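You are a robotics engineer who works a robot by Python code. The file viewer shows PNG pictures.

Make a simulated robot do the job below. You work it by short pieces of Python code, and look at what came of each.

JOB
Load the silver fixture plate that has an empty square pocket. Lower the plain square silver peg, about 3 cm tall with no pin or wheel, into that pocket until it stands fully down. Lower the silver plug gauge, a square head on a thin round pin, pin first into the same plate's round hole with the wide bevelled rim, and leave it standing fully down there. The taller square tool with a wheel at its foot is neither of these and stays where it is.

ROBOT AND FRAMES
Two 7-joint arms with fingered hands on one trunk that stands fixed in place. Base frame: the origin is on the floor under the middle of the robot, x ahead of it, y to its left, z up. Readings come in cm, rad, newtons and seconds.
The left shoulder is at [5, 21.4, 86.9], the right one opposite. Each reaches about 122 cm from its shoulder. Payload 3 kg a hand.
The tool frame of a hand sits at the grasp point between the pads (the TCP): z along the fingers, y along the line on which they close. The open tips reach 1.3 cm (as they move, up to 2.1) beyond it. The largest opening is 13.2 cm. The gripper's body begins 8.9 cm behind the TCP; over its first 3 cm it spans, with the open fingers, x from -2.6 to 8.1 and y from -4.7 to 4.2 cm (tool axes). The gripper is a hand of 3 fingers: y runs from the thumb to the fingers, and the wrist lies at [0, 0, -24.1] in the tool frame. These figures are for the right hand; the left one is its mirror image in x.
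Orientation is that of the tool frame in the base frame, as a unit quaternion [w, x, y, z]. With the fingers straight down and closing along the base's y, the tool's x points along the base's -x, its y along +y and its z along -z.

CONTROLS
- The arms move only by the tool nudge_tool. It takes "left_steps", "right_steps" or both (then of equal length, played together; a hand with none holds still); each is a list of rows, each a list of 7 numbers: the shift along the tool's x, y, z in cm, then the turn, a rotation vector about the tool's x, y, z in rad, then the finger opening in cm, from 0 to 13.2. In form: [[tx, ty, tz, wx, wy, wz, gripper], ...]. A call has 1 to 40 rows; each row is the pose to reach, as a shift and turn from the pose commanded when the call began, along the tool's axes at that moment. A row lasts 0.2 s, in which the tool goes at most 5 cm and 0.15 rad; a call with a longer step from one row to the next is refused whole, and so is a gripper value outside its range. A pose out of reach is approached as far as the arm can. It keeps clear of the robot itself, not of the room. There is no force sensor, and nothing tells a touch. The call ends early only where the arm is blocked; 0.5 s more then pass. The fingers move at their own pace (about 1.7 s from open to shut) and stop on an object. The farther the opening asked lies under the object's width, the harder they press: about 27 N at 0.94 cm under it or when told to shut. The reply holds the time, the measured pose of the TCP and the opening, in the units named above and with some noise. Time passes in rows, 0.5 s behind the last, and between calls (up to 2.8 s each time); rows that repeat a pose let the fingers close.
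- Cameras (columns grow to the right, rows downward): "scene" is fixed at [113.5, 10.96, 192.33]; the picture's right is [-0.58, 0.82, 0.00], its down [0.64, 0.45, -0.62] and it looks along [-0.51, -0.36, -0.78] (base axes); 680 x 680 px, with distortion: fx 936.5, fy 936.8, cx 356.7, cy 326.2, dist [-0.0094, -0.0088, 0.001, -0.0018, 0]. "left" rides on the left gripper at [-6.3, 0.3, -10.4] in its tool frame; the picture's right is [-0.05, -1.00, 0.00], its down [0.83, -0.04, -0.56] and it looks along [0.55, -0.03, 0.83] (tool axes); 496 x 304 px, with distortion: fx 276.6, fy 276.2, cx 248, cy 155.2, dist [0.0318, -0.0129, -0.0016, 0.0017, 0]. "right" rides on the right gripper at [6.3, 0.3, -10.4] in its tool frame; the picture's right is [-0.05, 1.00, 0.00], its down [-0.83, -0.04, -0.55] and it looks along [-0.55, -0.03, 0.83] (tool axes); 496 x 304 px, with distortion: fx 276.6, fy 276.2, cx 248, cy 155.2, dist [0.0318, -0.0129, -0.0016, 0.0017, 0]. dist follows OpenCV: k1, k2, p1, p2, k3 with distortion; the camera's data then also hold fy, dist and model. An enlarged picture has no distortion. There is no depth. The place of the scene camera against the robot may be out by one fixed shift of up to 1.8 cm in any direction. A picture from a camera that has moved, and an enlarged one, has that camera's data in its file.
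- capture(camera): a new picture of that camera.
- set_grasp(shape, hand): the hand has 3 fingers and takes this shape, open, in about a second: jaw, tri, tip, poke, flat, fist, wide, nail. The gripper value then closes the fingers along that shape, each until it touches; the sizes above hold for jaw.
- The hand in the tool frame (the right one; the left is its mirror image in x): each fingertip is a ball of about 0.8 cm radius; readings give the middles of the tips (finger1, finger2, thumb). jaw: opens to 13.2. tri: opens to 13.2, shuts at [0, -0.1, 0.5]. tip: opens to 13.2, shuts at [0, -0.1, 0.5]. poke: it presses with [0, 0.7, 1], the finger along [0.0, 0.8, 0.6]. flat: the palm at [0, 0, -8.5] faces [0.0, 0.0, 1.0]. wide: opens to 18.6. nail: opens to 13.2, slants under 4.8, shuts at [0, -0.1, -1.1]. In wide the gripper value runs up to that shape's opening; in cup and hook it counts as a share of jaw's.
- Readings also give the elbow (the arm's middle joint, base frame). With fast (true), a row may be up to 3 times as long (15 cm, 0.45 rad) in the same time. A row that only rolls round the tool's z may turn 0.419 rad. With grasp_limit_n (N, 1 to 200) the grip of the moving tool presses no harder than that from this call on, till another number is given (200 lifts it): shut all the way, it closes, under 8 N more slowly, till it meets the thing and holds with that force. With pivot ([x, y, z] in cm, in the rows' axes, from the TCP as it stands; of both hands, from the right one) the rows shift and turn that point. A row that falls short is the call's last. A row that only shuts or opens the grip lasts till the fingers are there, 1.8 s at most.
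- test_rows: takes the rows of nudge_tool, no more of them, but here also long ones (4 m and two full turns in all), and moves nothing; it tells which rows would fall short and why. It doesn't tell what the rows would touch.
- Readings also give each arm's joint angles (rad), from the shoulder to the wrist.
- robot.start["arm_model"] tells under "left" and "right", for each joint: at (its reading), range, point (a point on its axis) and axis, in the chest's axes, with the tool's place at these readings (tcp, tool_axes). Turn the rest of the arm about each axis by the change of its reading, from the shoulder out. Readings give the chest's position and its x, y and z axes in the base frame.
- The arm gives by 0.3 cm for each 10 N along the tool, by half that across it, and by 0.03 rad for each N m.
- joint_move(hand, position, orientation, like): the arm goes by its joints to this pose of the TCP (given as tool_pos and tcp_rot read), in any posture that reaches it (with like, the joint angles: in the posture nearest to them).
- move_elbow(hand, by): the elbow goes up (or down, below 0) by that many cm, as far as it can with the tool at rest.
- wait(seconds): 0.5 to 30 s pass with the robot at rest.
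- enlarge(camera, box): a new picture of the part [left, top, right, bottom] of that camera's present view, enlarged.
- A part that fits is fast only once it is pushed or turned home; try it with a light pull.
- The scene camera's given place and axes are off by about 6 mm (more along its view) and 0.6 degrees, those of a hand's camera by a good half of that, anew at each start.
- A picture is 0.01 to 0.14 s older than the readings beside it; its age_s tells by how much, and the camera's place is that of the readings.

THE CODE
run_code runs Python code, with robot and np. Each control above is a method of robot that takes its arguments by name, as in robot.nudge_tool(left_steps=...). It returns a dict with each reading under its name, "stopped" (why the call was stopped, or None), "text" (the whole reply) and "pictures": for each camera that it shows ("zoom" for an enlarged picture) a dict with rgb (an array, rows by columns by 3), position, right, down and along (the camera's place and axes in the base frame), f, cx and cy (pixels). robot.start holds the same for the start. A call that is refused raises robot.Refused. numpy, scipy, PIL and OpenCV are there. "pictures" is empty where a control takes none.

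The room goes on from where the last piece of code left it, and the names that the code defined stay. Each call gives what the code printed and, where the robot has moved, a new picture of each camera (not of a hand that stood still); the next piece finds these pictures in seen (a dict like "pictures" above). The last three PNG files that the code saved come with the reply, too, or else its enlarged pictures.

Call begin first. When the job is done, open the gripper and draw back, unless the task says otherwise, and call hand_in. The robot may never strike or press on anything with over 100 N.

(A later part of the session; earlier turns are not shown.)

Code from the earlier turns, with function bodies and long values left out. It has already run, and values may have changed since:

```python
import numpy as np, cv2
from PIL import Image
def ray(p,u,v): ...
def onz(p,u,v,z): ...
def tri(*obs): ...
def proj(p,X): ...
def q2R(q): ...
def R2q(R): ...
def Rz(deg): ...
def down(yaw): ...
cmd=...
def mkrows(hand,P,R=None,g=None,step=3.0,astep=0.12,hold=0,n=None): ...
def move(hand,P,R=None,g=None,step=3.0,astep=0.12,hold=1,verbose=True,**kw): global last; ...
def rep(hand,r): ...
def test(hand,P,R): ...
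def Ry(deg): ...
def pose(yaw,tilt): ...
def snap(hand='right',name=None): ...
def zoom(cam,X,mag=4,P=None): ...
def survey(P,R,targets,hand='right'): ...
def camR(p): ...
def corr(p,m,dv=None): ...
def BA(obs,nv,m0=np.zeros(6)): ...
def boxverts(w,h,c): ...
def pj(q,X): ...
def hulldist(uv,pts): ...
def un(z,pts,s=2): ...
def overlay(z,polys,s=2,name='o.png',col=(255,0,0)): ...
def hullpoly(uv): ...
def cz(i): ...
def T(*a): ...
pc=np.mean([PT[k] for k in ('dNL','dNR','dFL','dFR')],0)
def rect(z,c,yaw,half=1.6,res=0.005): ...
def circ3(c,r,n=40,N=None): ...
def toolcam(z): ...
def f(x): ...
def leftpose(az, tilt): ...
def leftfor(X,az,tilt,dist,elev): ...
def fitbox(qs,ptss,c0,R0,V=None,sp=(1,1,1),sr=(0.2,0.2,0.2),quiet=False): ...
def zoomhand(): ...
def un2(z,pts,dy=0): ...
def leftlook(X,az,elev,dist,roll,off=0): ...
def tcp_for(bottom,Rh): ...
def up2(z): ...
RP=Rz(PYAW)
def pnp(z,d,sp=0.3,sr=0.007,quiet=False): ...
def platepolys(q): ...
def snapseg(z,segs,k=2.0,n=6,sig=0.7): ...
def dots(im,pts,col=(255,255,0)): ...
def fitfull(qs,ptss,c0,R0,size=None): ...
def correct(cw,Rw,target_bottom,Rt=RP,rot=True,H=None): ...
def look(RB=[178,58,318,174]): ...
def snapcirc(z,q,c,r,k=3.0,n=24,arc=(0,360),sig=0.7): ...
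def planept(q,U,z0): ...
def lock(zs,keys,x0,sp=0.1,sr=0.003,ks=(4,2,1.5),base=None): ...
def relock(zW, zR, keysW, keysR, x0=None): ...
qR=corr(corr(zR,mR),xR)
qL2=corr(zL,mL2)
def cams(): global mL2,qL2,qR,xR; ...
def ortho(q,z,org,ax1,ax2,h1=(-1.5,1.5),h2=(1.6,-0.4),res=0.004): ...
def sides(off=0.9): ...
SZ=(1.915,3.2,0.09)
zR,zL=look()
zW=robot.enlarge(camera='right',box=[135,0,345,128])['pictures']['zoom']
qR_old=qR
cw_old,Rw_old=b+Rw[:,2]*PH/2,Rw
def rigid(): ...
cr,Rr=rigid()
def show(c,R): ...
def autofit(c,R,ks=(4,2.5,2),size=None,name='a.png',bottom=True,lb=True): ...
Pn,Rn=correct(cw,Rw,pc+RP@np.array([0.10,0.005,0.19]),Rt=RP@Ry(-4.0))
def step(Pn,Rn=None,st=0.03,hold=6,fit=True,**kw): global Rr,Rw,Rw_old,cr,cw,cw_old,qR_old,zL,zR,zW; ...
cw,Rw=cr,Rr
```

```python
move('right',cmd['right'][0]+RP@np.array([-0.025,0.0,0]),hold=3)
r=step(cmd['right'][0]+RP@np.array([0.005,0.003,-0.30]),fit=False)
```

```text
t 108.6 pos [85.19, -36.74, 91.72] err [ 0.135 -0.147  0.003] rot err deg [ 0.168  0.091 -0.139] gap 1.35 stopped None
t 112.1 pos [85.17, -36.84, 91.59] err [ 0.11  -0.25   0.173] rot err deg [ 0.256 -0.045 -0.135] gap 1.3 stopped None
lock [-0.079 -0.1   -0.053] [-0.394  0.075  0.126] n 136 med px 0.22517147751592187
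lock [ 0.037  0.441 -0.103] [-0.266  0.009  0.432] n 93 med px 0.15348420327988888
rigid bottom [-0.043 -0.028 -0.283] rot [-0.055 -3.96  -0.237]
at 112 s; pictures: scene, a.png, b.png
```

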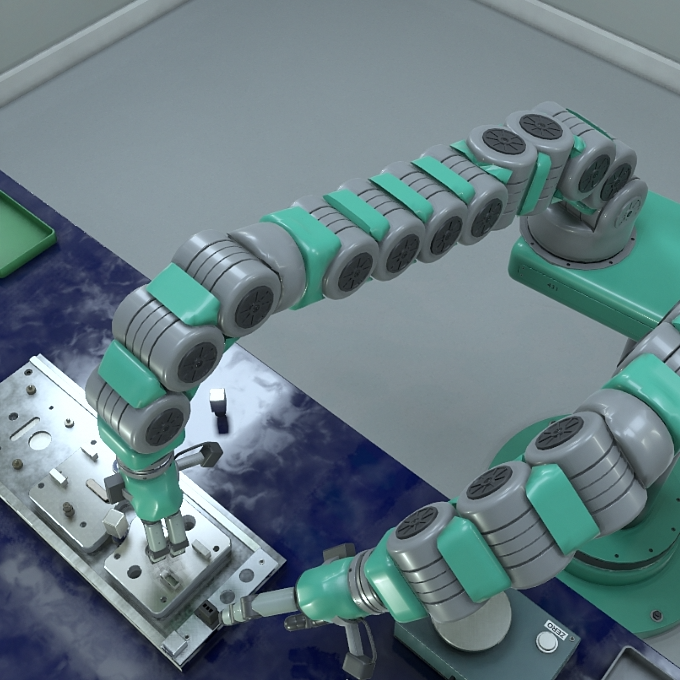

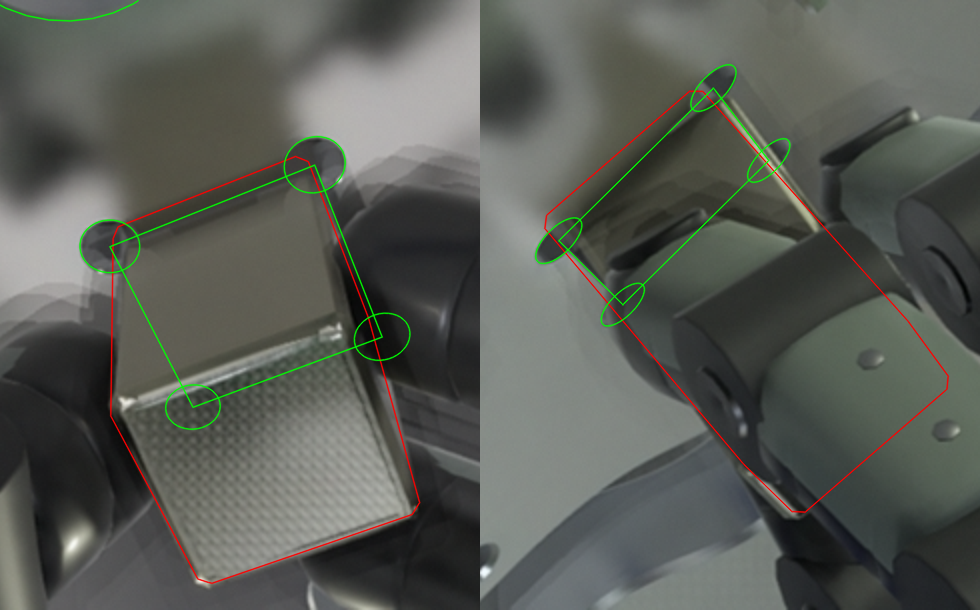

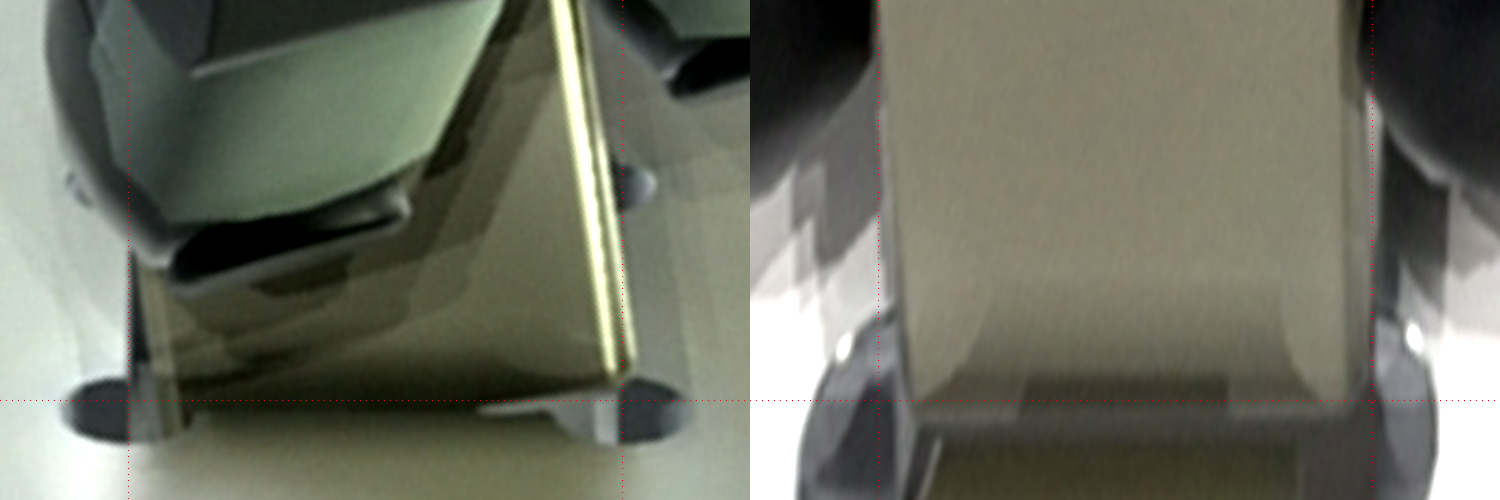

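```python
r=step(cmd['right'][0]+RP@np.array([0.0,0.015,0.17]),fit=False)
Image.fromarray(zR['rgb'][50:305,170:380]).resize((840,1020),Image.BICUBIC).save('c.png')
```

```text
t 114.6 pos [85.08, -36.73, 91.75] err [ 0.019 -0.154  0.163] rot err deg [ 0.256 -0.045 -0.135] gap 1.33 stopped None
lock [-0.048 -0.185 -0.028] [-0.568  0.012 -0.016] n 132 med px 0.19840565641342894
lock [ 0.06   0.464 -0.209] [-0.22  -0.028  0.419] n 90 med px 0.150490477361043
rigid bottom [-0.039 -0.033 -0.168] rot [-0.109 -4.158 -0.205]
at 115 s; pictures: scene, a.png, b.png, c.png
```

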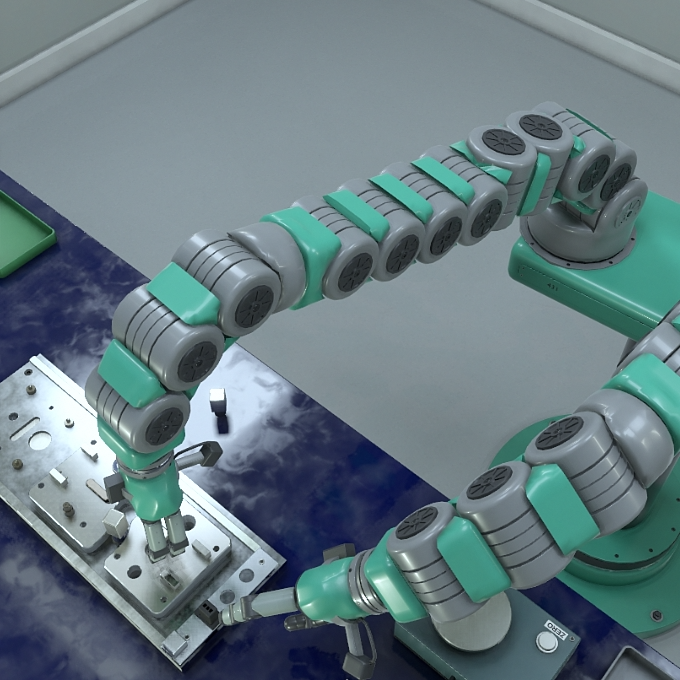

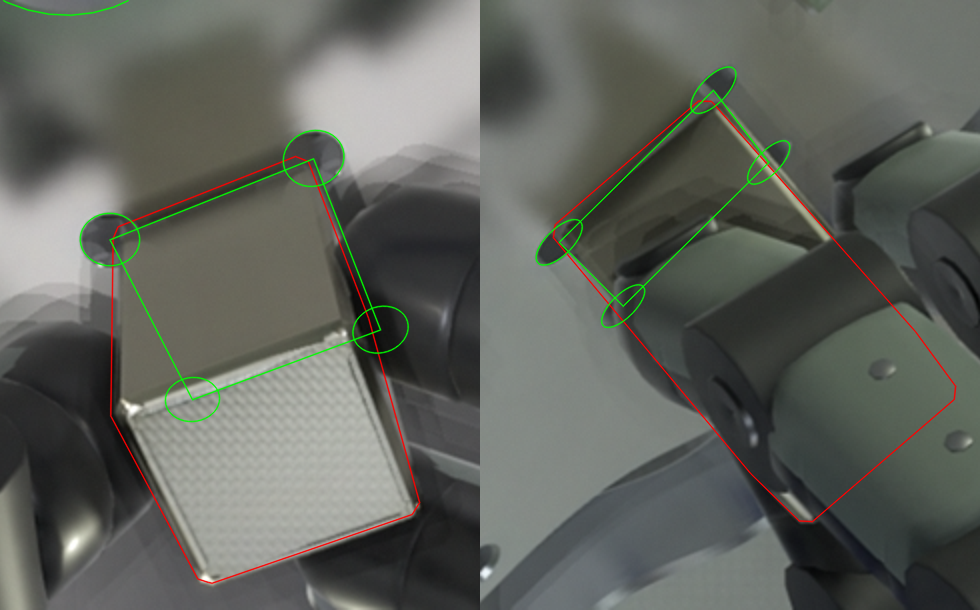

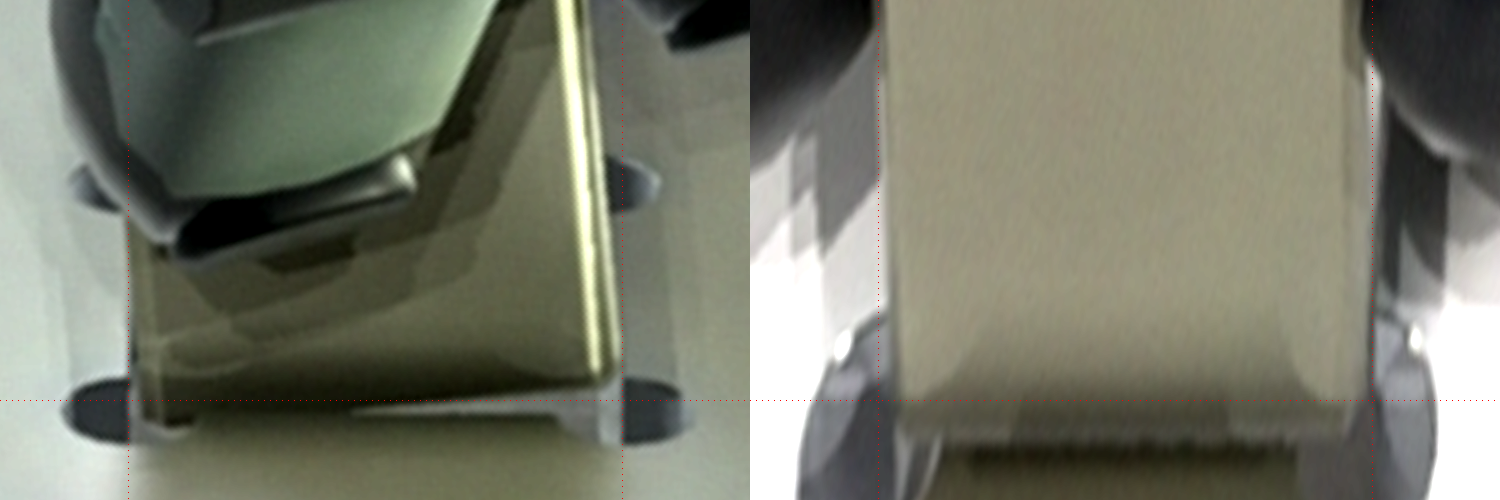

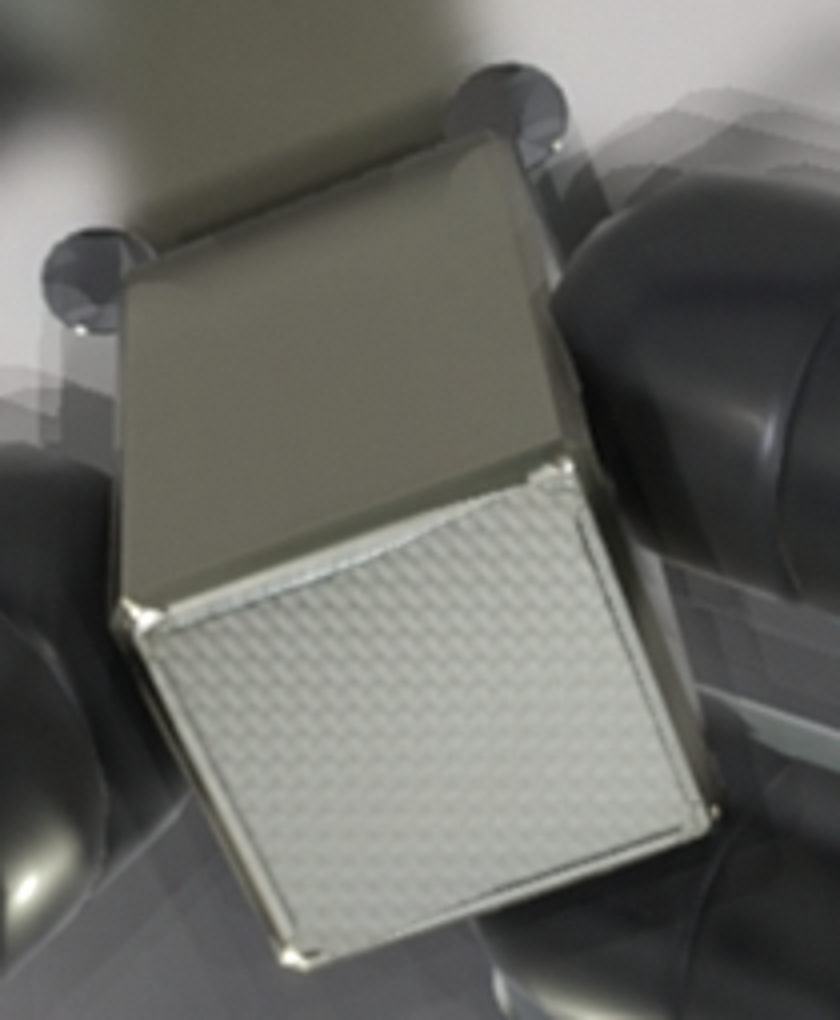

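```python
def sideim(off=0.9): return np.hstack([ortho(qL2,zL,pc+RP[:,1]*off,RP[:,0],RP[:,2],h2=(1.0,-0.3)),ortho(qR,zR,pc-RP[:,0]*0.96,RP[:,1],RP[:,2],h2=(1.0,-0.3))])
seq=[]
for d in ([0,0.015,0.10],[-0.06,0,0],[-0.06,0,0],[-0.05,0,0]):
    r=step(cmd['right'][0]+RP@np.array(d),fit=False);seq.append(sideim())
Image.fromarray(np.vstack(seq)).save('b.png')
```

```text
t 116.7 pos [85.21, -36.74, 91.75] err [ 0.147 -0.179  0.063] rot err deg [ 0.151 -0.018 -0.253] gap 1.33 stopped None
lock [-0.013 -0.146 -0.063] [-0.44   0.004  0.09 ] n 134 med px 0.18926131560395903
lock [ 0.042  0.423 -0.109] [-0.307 -0.006  0.446] n 93 med px 0.14024883841156133
rigid bottom [ 0.016  0.006 -0.059] rot [-0.074 -4.044 -0.195]
t 118.4 pos [85.09, -36.67, 91.78] err [ 0.087 -0.115  0.093] rot err deg [ 0.151 -0.018 -0.253] gap 1.28 stopped None
lock [ 0.037 -0.158 -0.006] [-0.615 -0.     0.103] n 133 med px 0.19078377886234973
lock [ 0.056  0.458 -0.205] [-0.224 -0.007  0.462] n 85 med px 0.14652975852785008
rigid bottom [-0.033  0.055 -0.077] rot [-0.254 -4.241 -0.197]
t 120.4 pos [84.95, -36.66, 91.72] err [ 0.007 -0.111  0.033] rot err deg [ 0.151 -0.018 -0.253] gap 1.36 stopped None
lock [ 0.079 -0.262 -0.108] [-0.515  0.017  0.007] n 132 med px 0.2025906519723627
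lock [ 0.055  0.461 -0.225] [-0.231 -0.01   0.474] n 86 med px 0.14623116916844126
rigid bottom [-0.183  0.039 -0.127] rot [-0.176 -4.139 -0.227]
t 122.1 pos [84.9, -36.7, 91.72] err [ 0.007 -0.155  0.033] rot err deg [ 0.008 -0.108 -0.151] gap 1.37 stopped None
lock [ 0.078 -0.272 -0.107] [-0.558  0.02   0.005] n 131 med px 0.2406376616841955
lock [ 0.065  0.449 -0.201] [-0.252 -0.031  0.463] n 90 med px 0.1179824944745434
rigid bottom [-0.217 -0.008 -0.134] rot [-0.167 -4.224 -0.204]
at 122 s; pictures: scene, a.png, b.png
```

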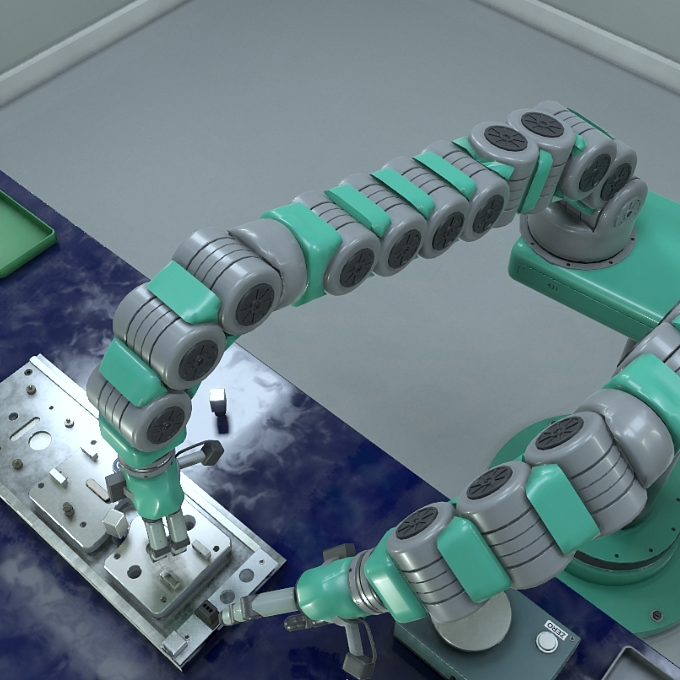

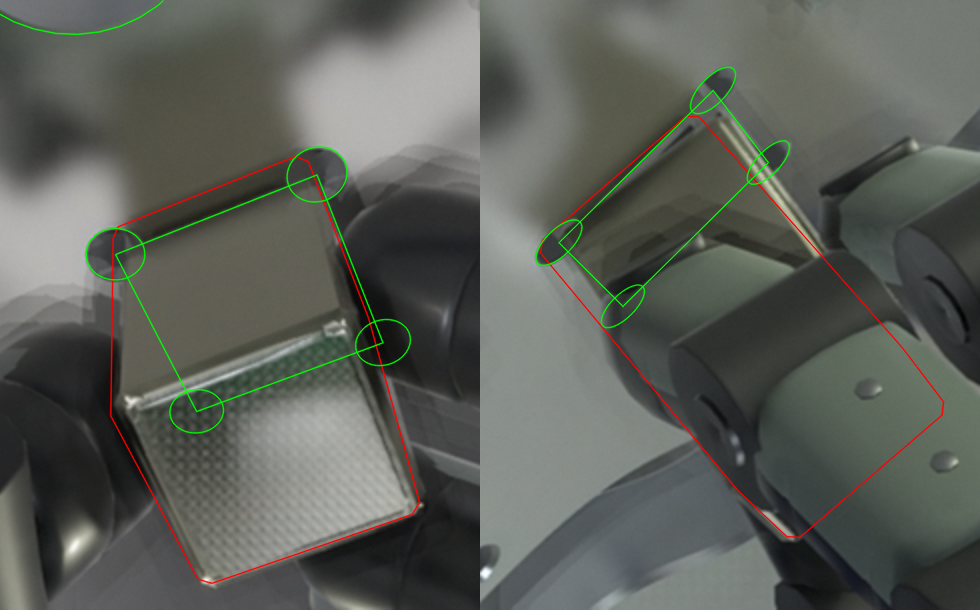

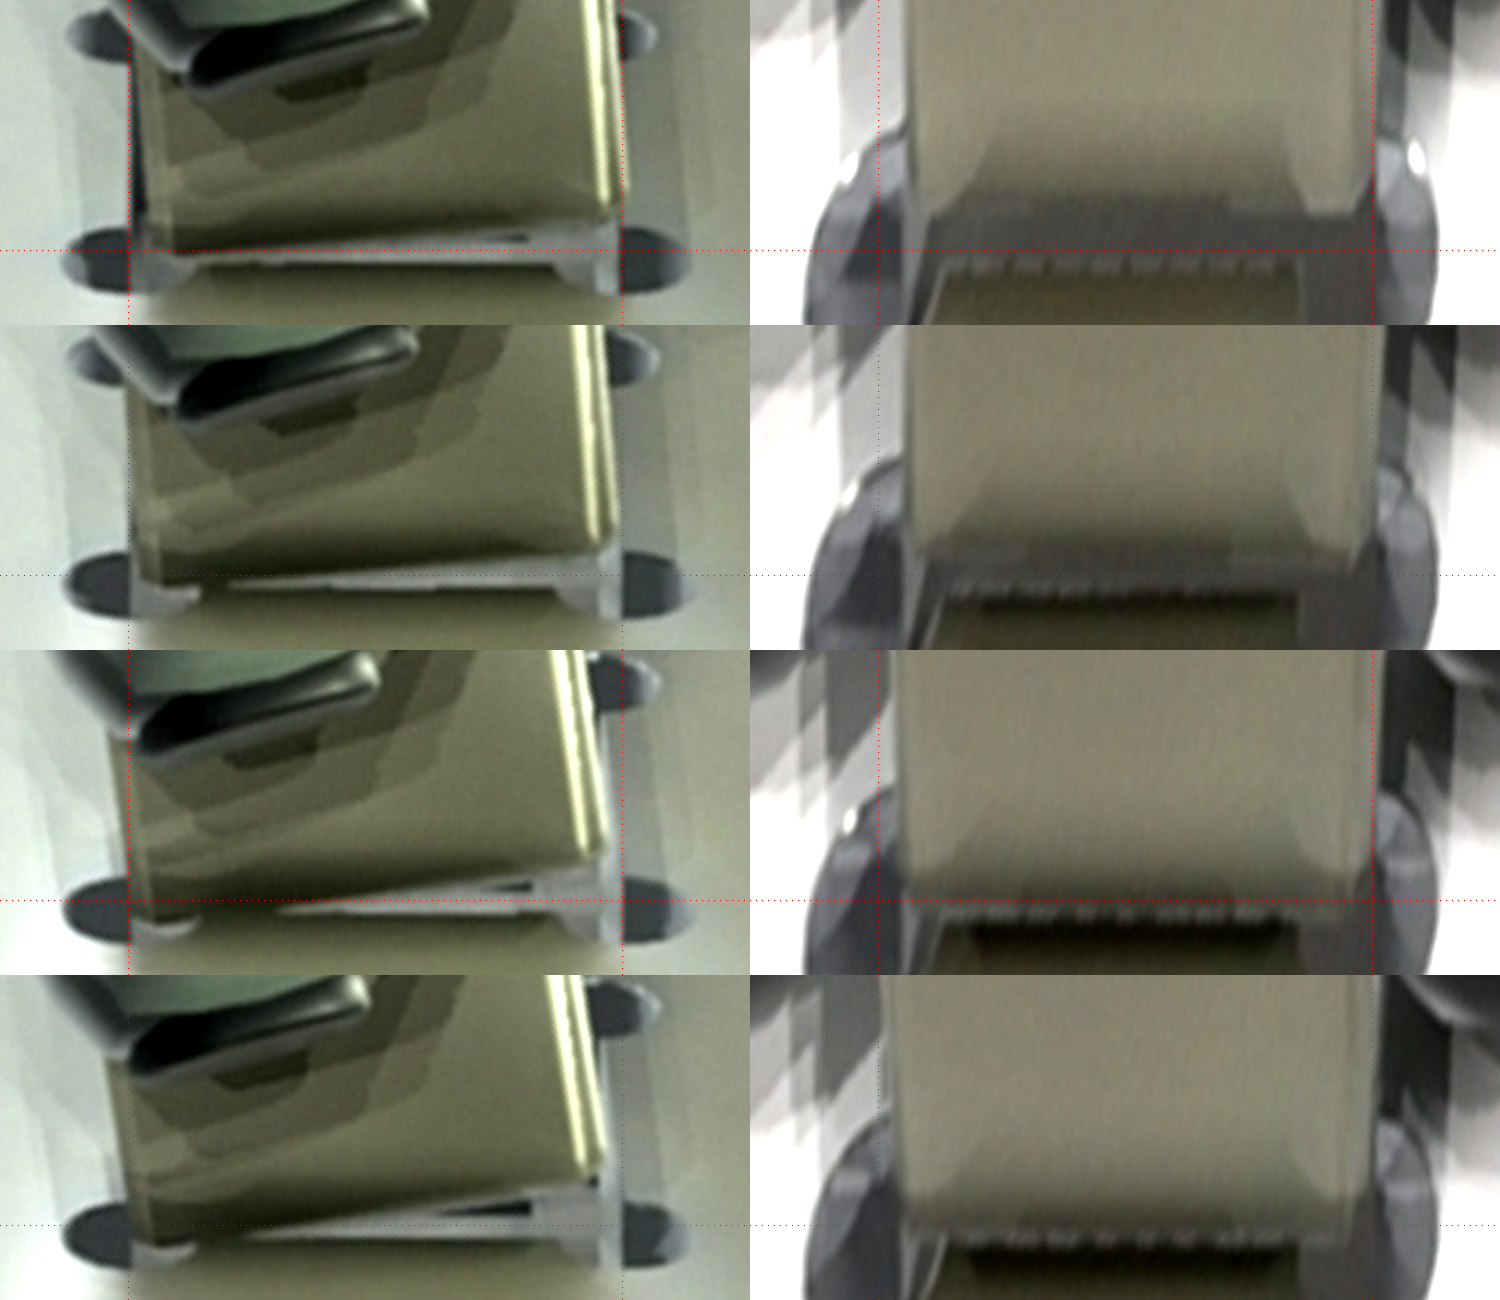

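```python
seq=[]
for d in ([0,-0.02,-0.10],[0.0,0,-0.10],[0.0,0,-0.10]):
    r=step(cmd['right'][0]+RP@np.array(d),fit=False);seq.append(sideim())
Image.fromarray(np.vstack(seq)).save('b.png')
```

```text
t 124.2 pos [84.99, -36.7, 91.6] err [ 0.098 -0.136  0.013] rot err deg [ 0.008 -0.108 -0.151] gap 1.37 stopped None
lock [-0.124 -0.094 -0.003] [-0.114  0.02   0.021] n 131 med px 0.2647176636654304
lock [ 0.038  0.428 -0.138] [-0.289 -0.002  0.466] n 88 med px 0.13612384788019108
rigid bottom [-0.187 -0.009 -0.21 ] rot [-0.   -3.74 -0.24]
t 126.3 pos [85.06, -36.62, 91.58] err [ 0.168 -0.056  0.093] rot err deg [ 0.008 -0.108 -0.151] gap 1.37 stopped None
lock [ 0.07  -0.061  0.023] [-0.338  0.1    0.016] n 133 med px 0.2690079717534205
lock [ 0.03   0.455 -0.16 ] [-0.249  0.02   0.471] n 88 med px 0.12297148693463747
rigid bottom [-0.165 -0.01  -0.31 ] rot [-0.109 -4.066 -0.214]
t 128.4 pos [85.06, -36.66, 91.49] err [ 0.168 -0.096  0.103] rot err deg [ 0.008 -0.108 -0.151] gap 1.37 stopped None
lock [ 0.034 -0.063  0.054] [-0.278  0.049  0.14 ] n 130 med px 0.21798517515631788
lock [ 0.079  0.392 -0.095] [-0.316 -0.015  0.456] n 91 med px 0.11628026589894147
rigid bottom [-0.157  0.005 -0.4  ] rot [ 0.005 -3.998 -0.224]
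at 128 s; pictures: scene, a.png, b.png
```

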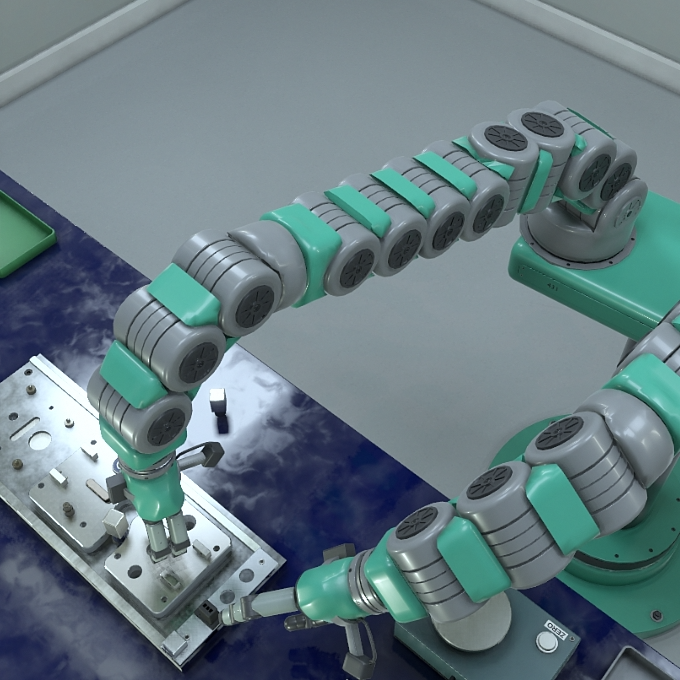

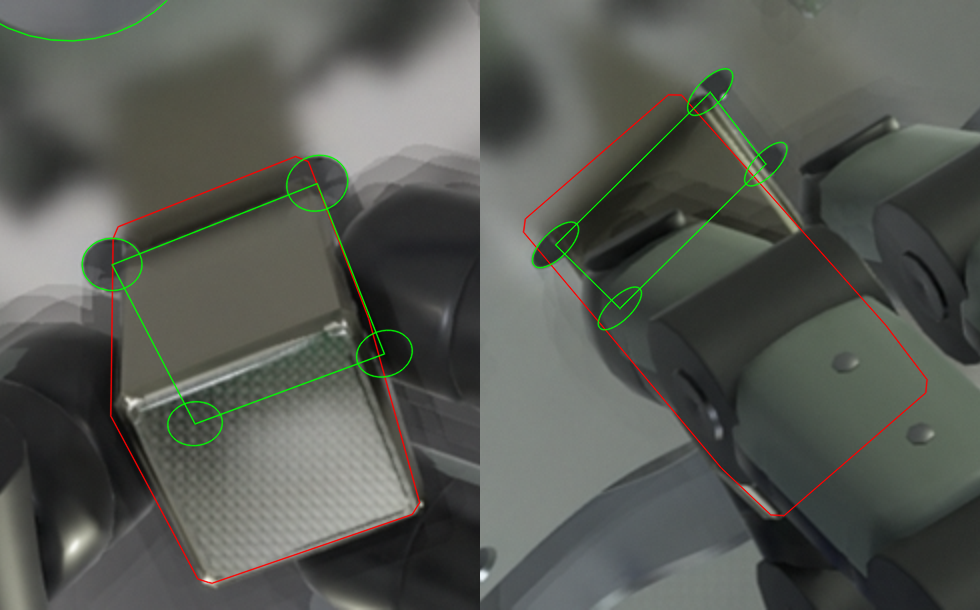

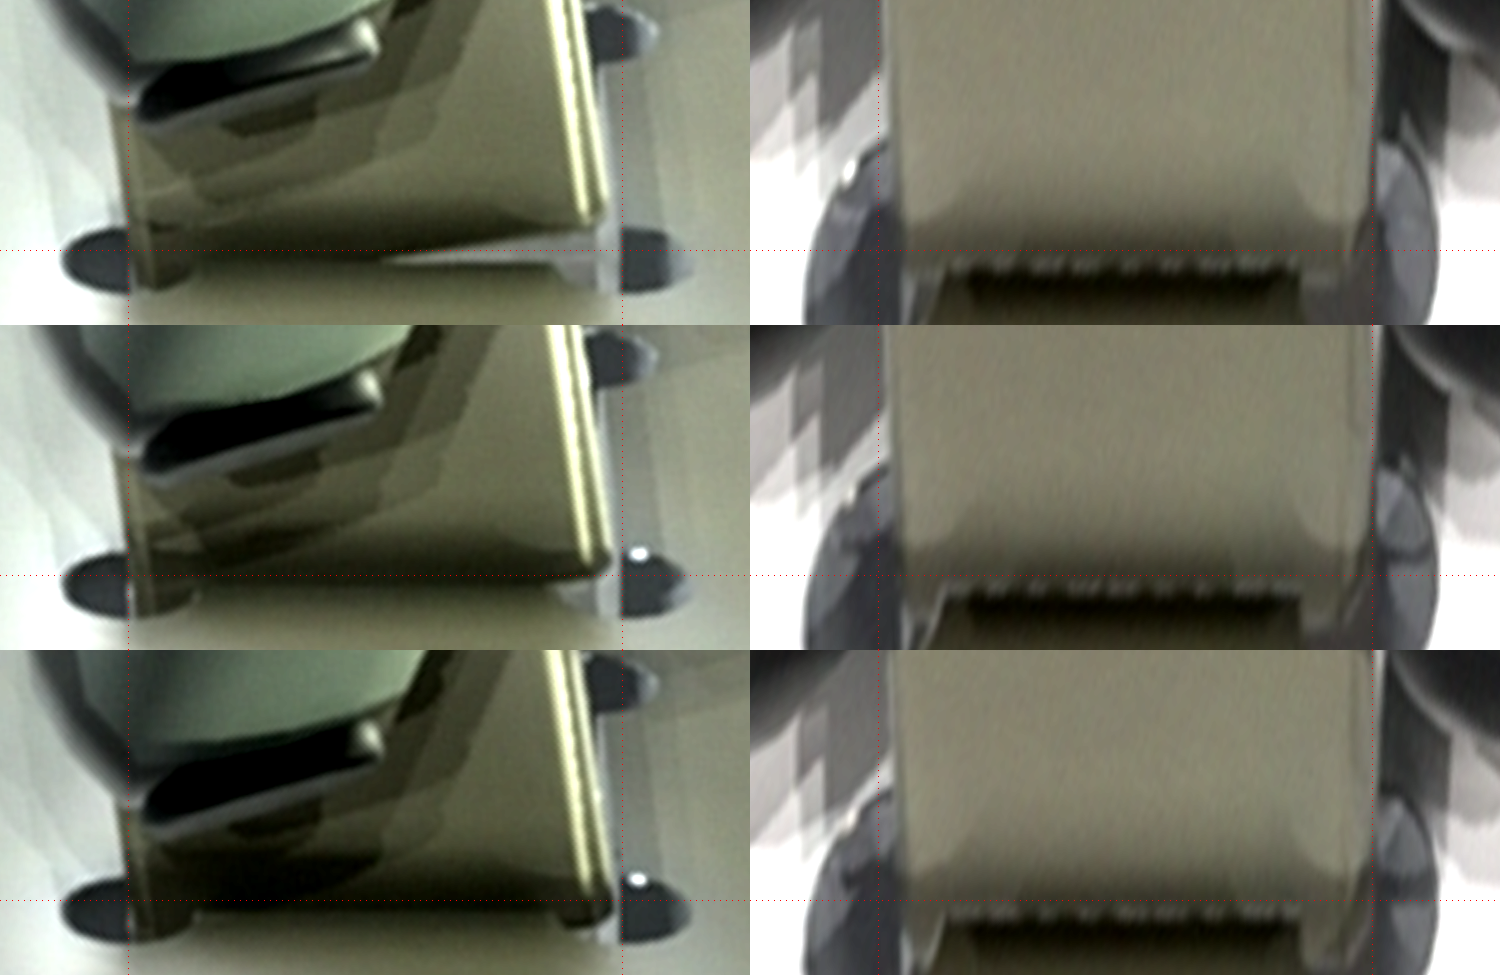

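```python
seq=[]
for d in ([0.10,0,-0.08],[0.09,0,-0.12],[0.06,0,-0.14]):
    r=step(cmd['right'][0]+RP@np.array(d),fit=False);seq.append(sideim())
Image.fromarray(np.vstack(seq)).save('b.png')
```

```text
t 130.7 pos [85.08, -36.66, 91.32] err [ 0.089 -0.086  0.013] rot err deg [ 0.008 -0.108 -0.151] gap 1.3 stopped None
lock [ 0.054 -0.047 -0.064] [-0.333  0.112  0.065] n 135 med px 0.2105070761558993
lock [ 0.077  0.405 -0.131] [-0.29  -0.011  0.46 ] n 91 med px 0.10561992574748152
rigid bottom [-0.095 -0.056 -0.424] rot [ 0.01  -4.029 -0.202]
t 133.2 pos [85.18, -36.79, 91.29] err [ 0.099 -0.208  0.103] rot err deg [ 0.008 -0.108 -0.151] gap 1.31 stopped None
lock [ 0.028 -0.177  0.022] [-0.423  0.096  0.089] n 131 med px 0.1838873307135174
lock [ 0.065  0.425 -0.119] [-0.255  0.023  0.461] n 92 med px 0.11225625089071903
rigid bottom [ 0.052 -0.035 -0.588] rot [-0.069 -4.067 -0.225]
t 135.8 pos [85.03, -36.68, 91.11] err [-0.11  -0.092  0.063] rot err deg [ 0.008 -0.108 -0.151] gap 1.31 stopped None
lock [ 0.063 -0.116  0.122] [-0.491  0.096  0.089] n 133 med px 0.24498559092098432
lock [ 0.057  0.42  -0.122] [-0.263  0.04   0.488] n 92 med px 0.10851867326447645
rigid bottom [ 0.049 -0.034 -0.702] rot [-0.078 -4.071 -0.223]
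at 136 s; pictures: scene, right, a.png, b.png
```

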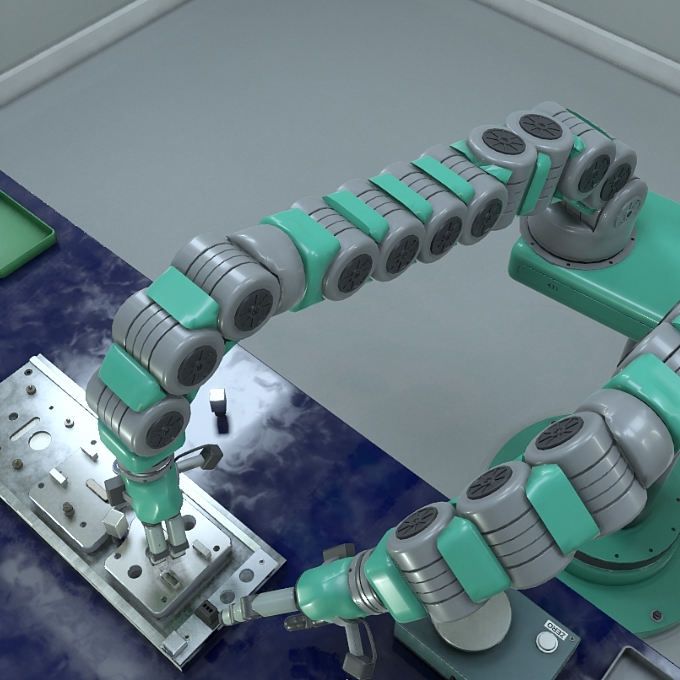

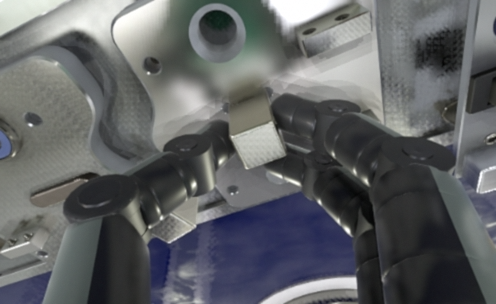

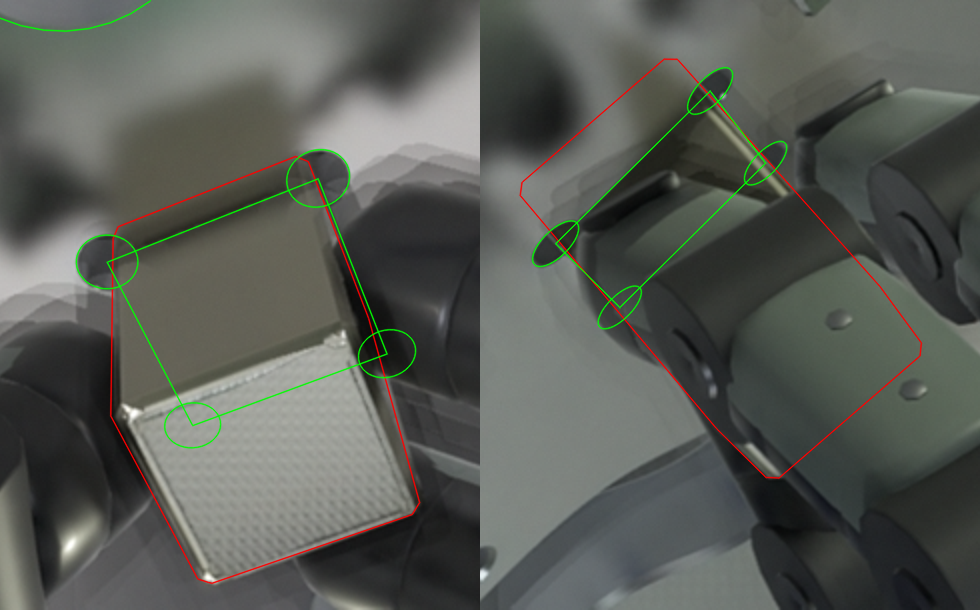

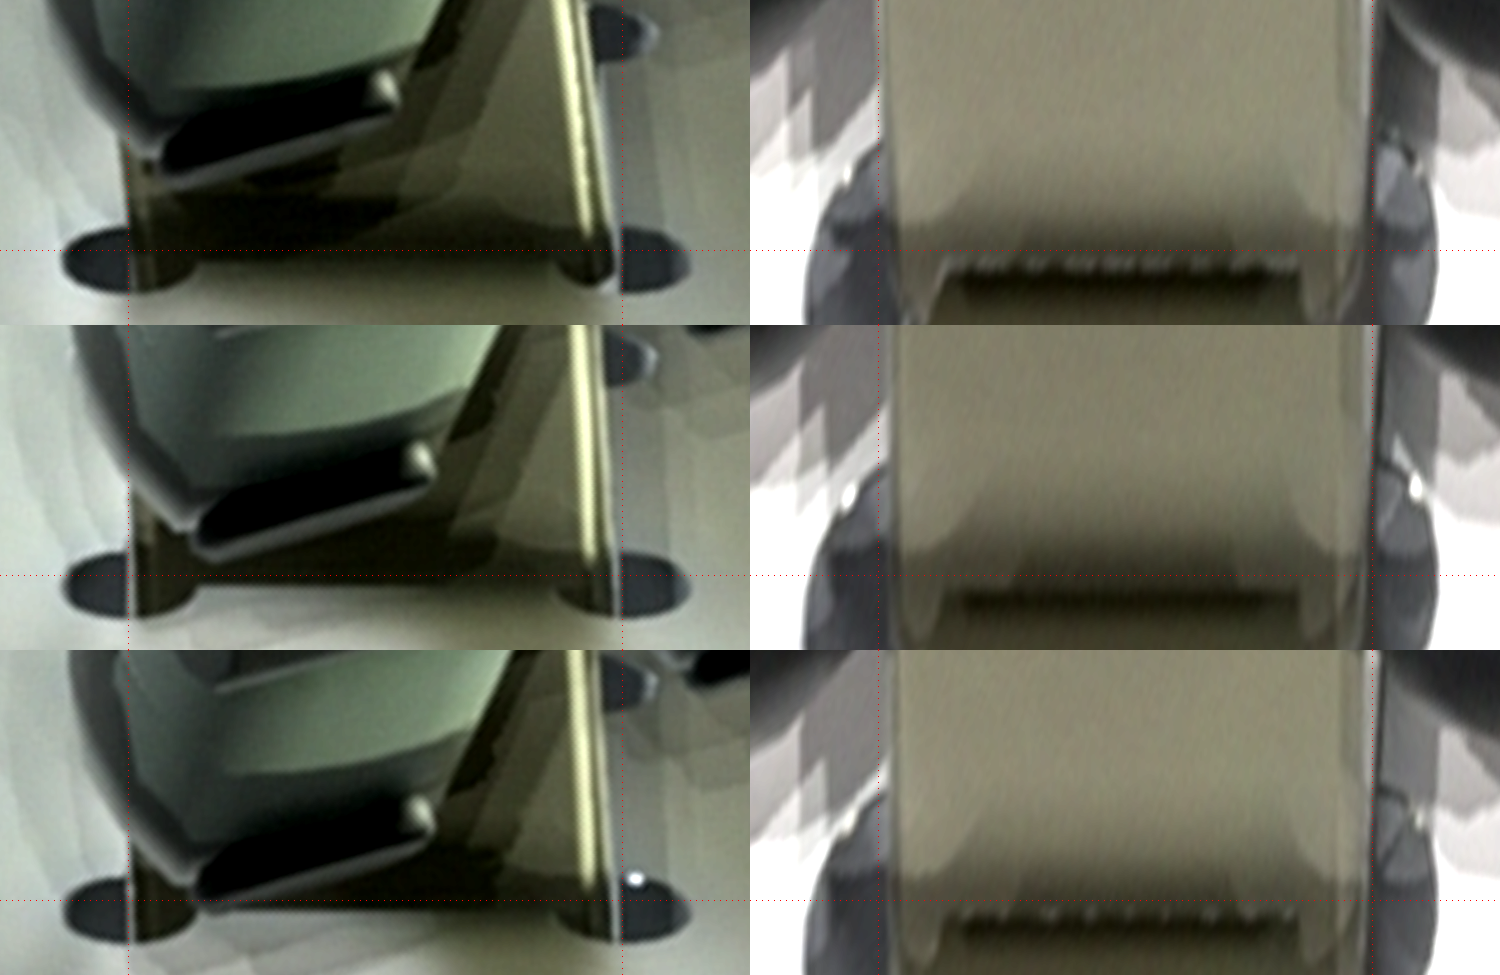

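```python
seq=[]
for d in ([0.08,0.015,-0.12],[0.03,0,-0.12],[0.0,0,-0.12]):
    r=step(cmd['right'][0]+RP@np.array(d),fit=False);seq.append(sideim())
Image.fromarray(np.vstack(seq)).save('b.png')
```

```text
t 138.1 pos [85.25, -36.59, 90.99] err [ 0.028 -0.009  0.063] rot err deg [ 0.151 -0.018 -0.253] gap 1.32 stopped None
lock [-0.063 -0.132 -0.014] [-0.34   0.022  0.152] n 132 med px 0.24604562188401752
lock [ 0.074  0.436 -0.129] [-0.252  0.005  0.473] n 92 med px 0.11588732449188155
rigid bottom [ 0.112  0.024 -0.792] rot [-0.055 -3.962 -0.249]
t 140.4 pos [85.32, -36.68, 90.78] err [ 0.069 -0.097 -0.027] rot err deg [ 0.151 -0.018 -0.253] gap 1.3 stopped None
lock [-0.031 -0.225  0.061] [-0.601  0.031  0.108] n 125 med px 0.2690790731819557
lock [ 0.054  0.451 -0.147] [-0.266 -0.015  0.497] n 95 med px 0.13224389397350603
rigid bottom [ 0.188  0.001 -0.921] rot [-0.22  -4.212 -0.304]
t 142.7 pos [85.29, -36.69, 90.77] err [ 0.039 -0.107  0.083] rot err deg [ 0.151 -0.018 -0.253] gap 1.31 stopped None
lock [-0.033 -0.123  0.077] [-0.114  0.023  0.181] n 124 med px 0.292488900992095
lock [ 0.067  0.447 -0.145] [-0.268 -0.028  0.5  ] n 95 med px 0.11821068721210182
rigid bottom [ 0.14  -0.008 -0.937] rot [ 0.002 -3.787 -0.343]
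at 143 s; pictures: scene, a.png, b.png
```

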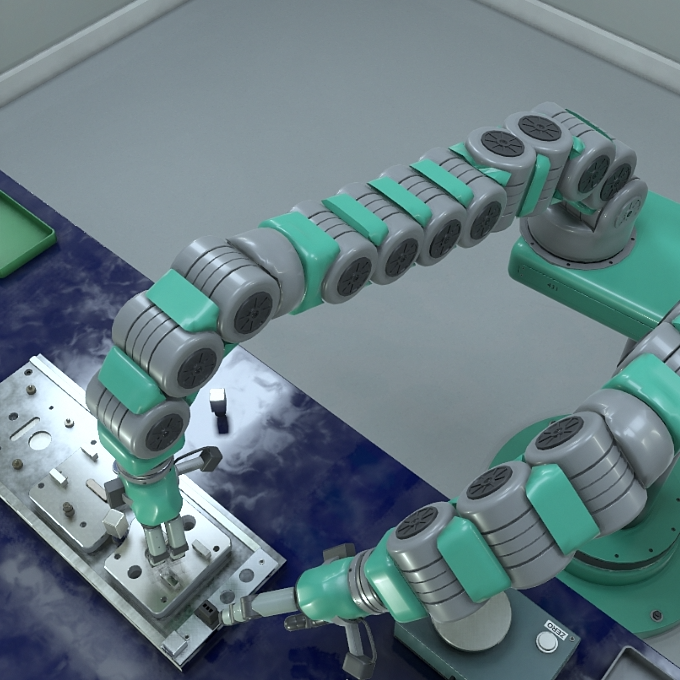

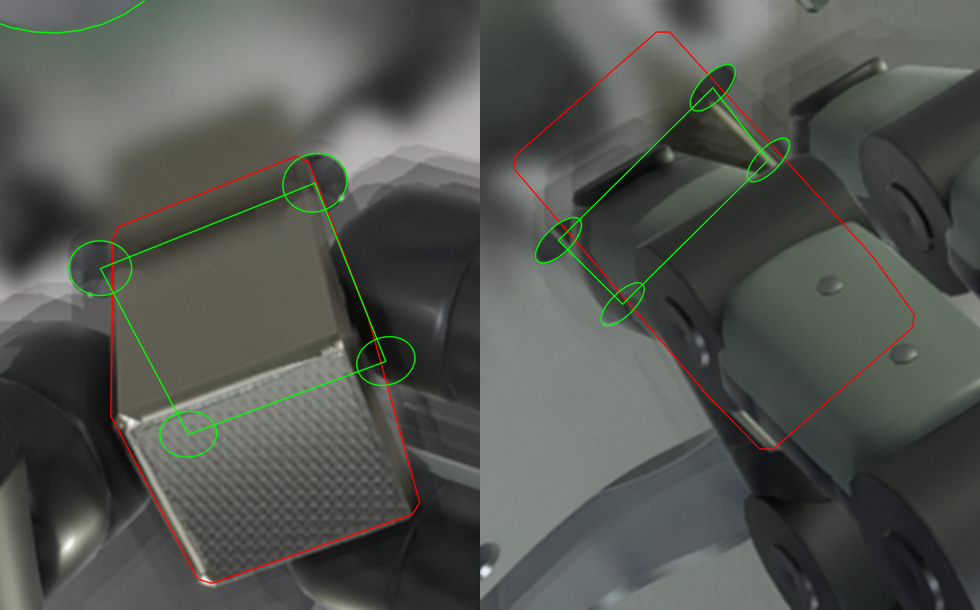

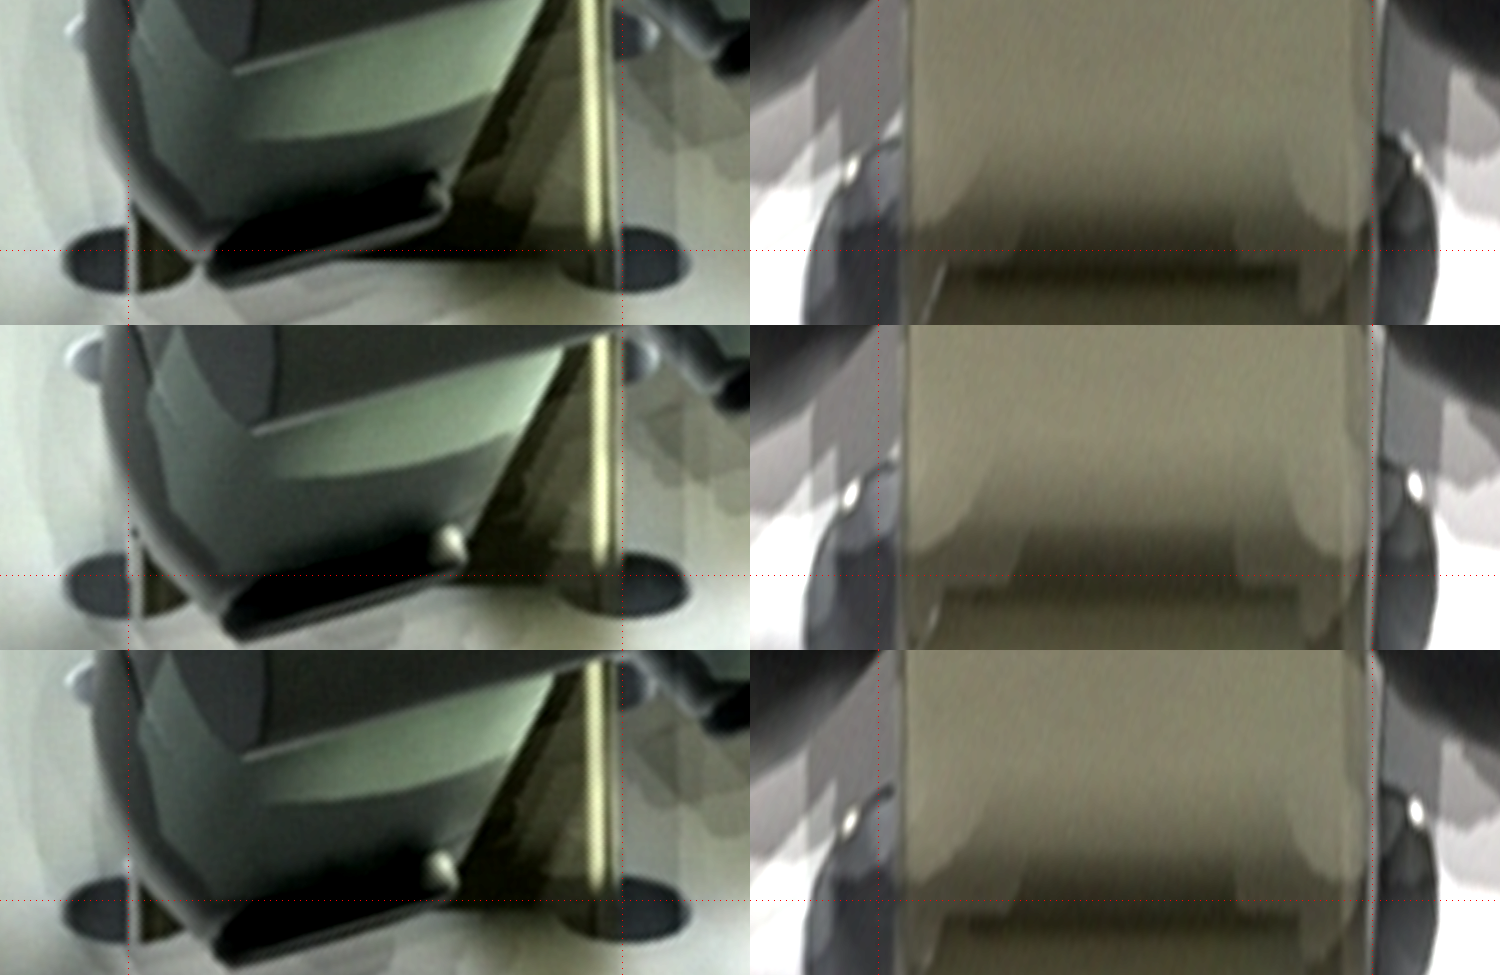

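```python
r=move('right',cmd['right'][0]+[0,0,0.04],hold=1)
r=move('right',cmd['right'][0],g=2.9,hold=6)
print(r['right_fingertips'])
zR,zL=look()
```

```text
t 143.2 pos [85.29, -36.69, 90.77] err [ 0.039 -0.107  0.043] rot err deg [ 0.151 -0.018 -0.253] gap 1.31 stopped None
t 145.7 pos [85.33, -36.81, 90.96] err [ 0.079 -0.227  0.233] rot err deg [ 0.057  0.115 -0.146] gap 2.85 stopped None
[[1.22, 2.25, 0.47], [-1.21, 2.18, 0.49], [-0.03, -2.5, 0.49]]
at 146 s; pictures: scene, right, a.png, b.png
```

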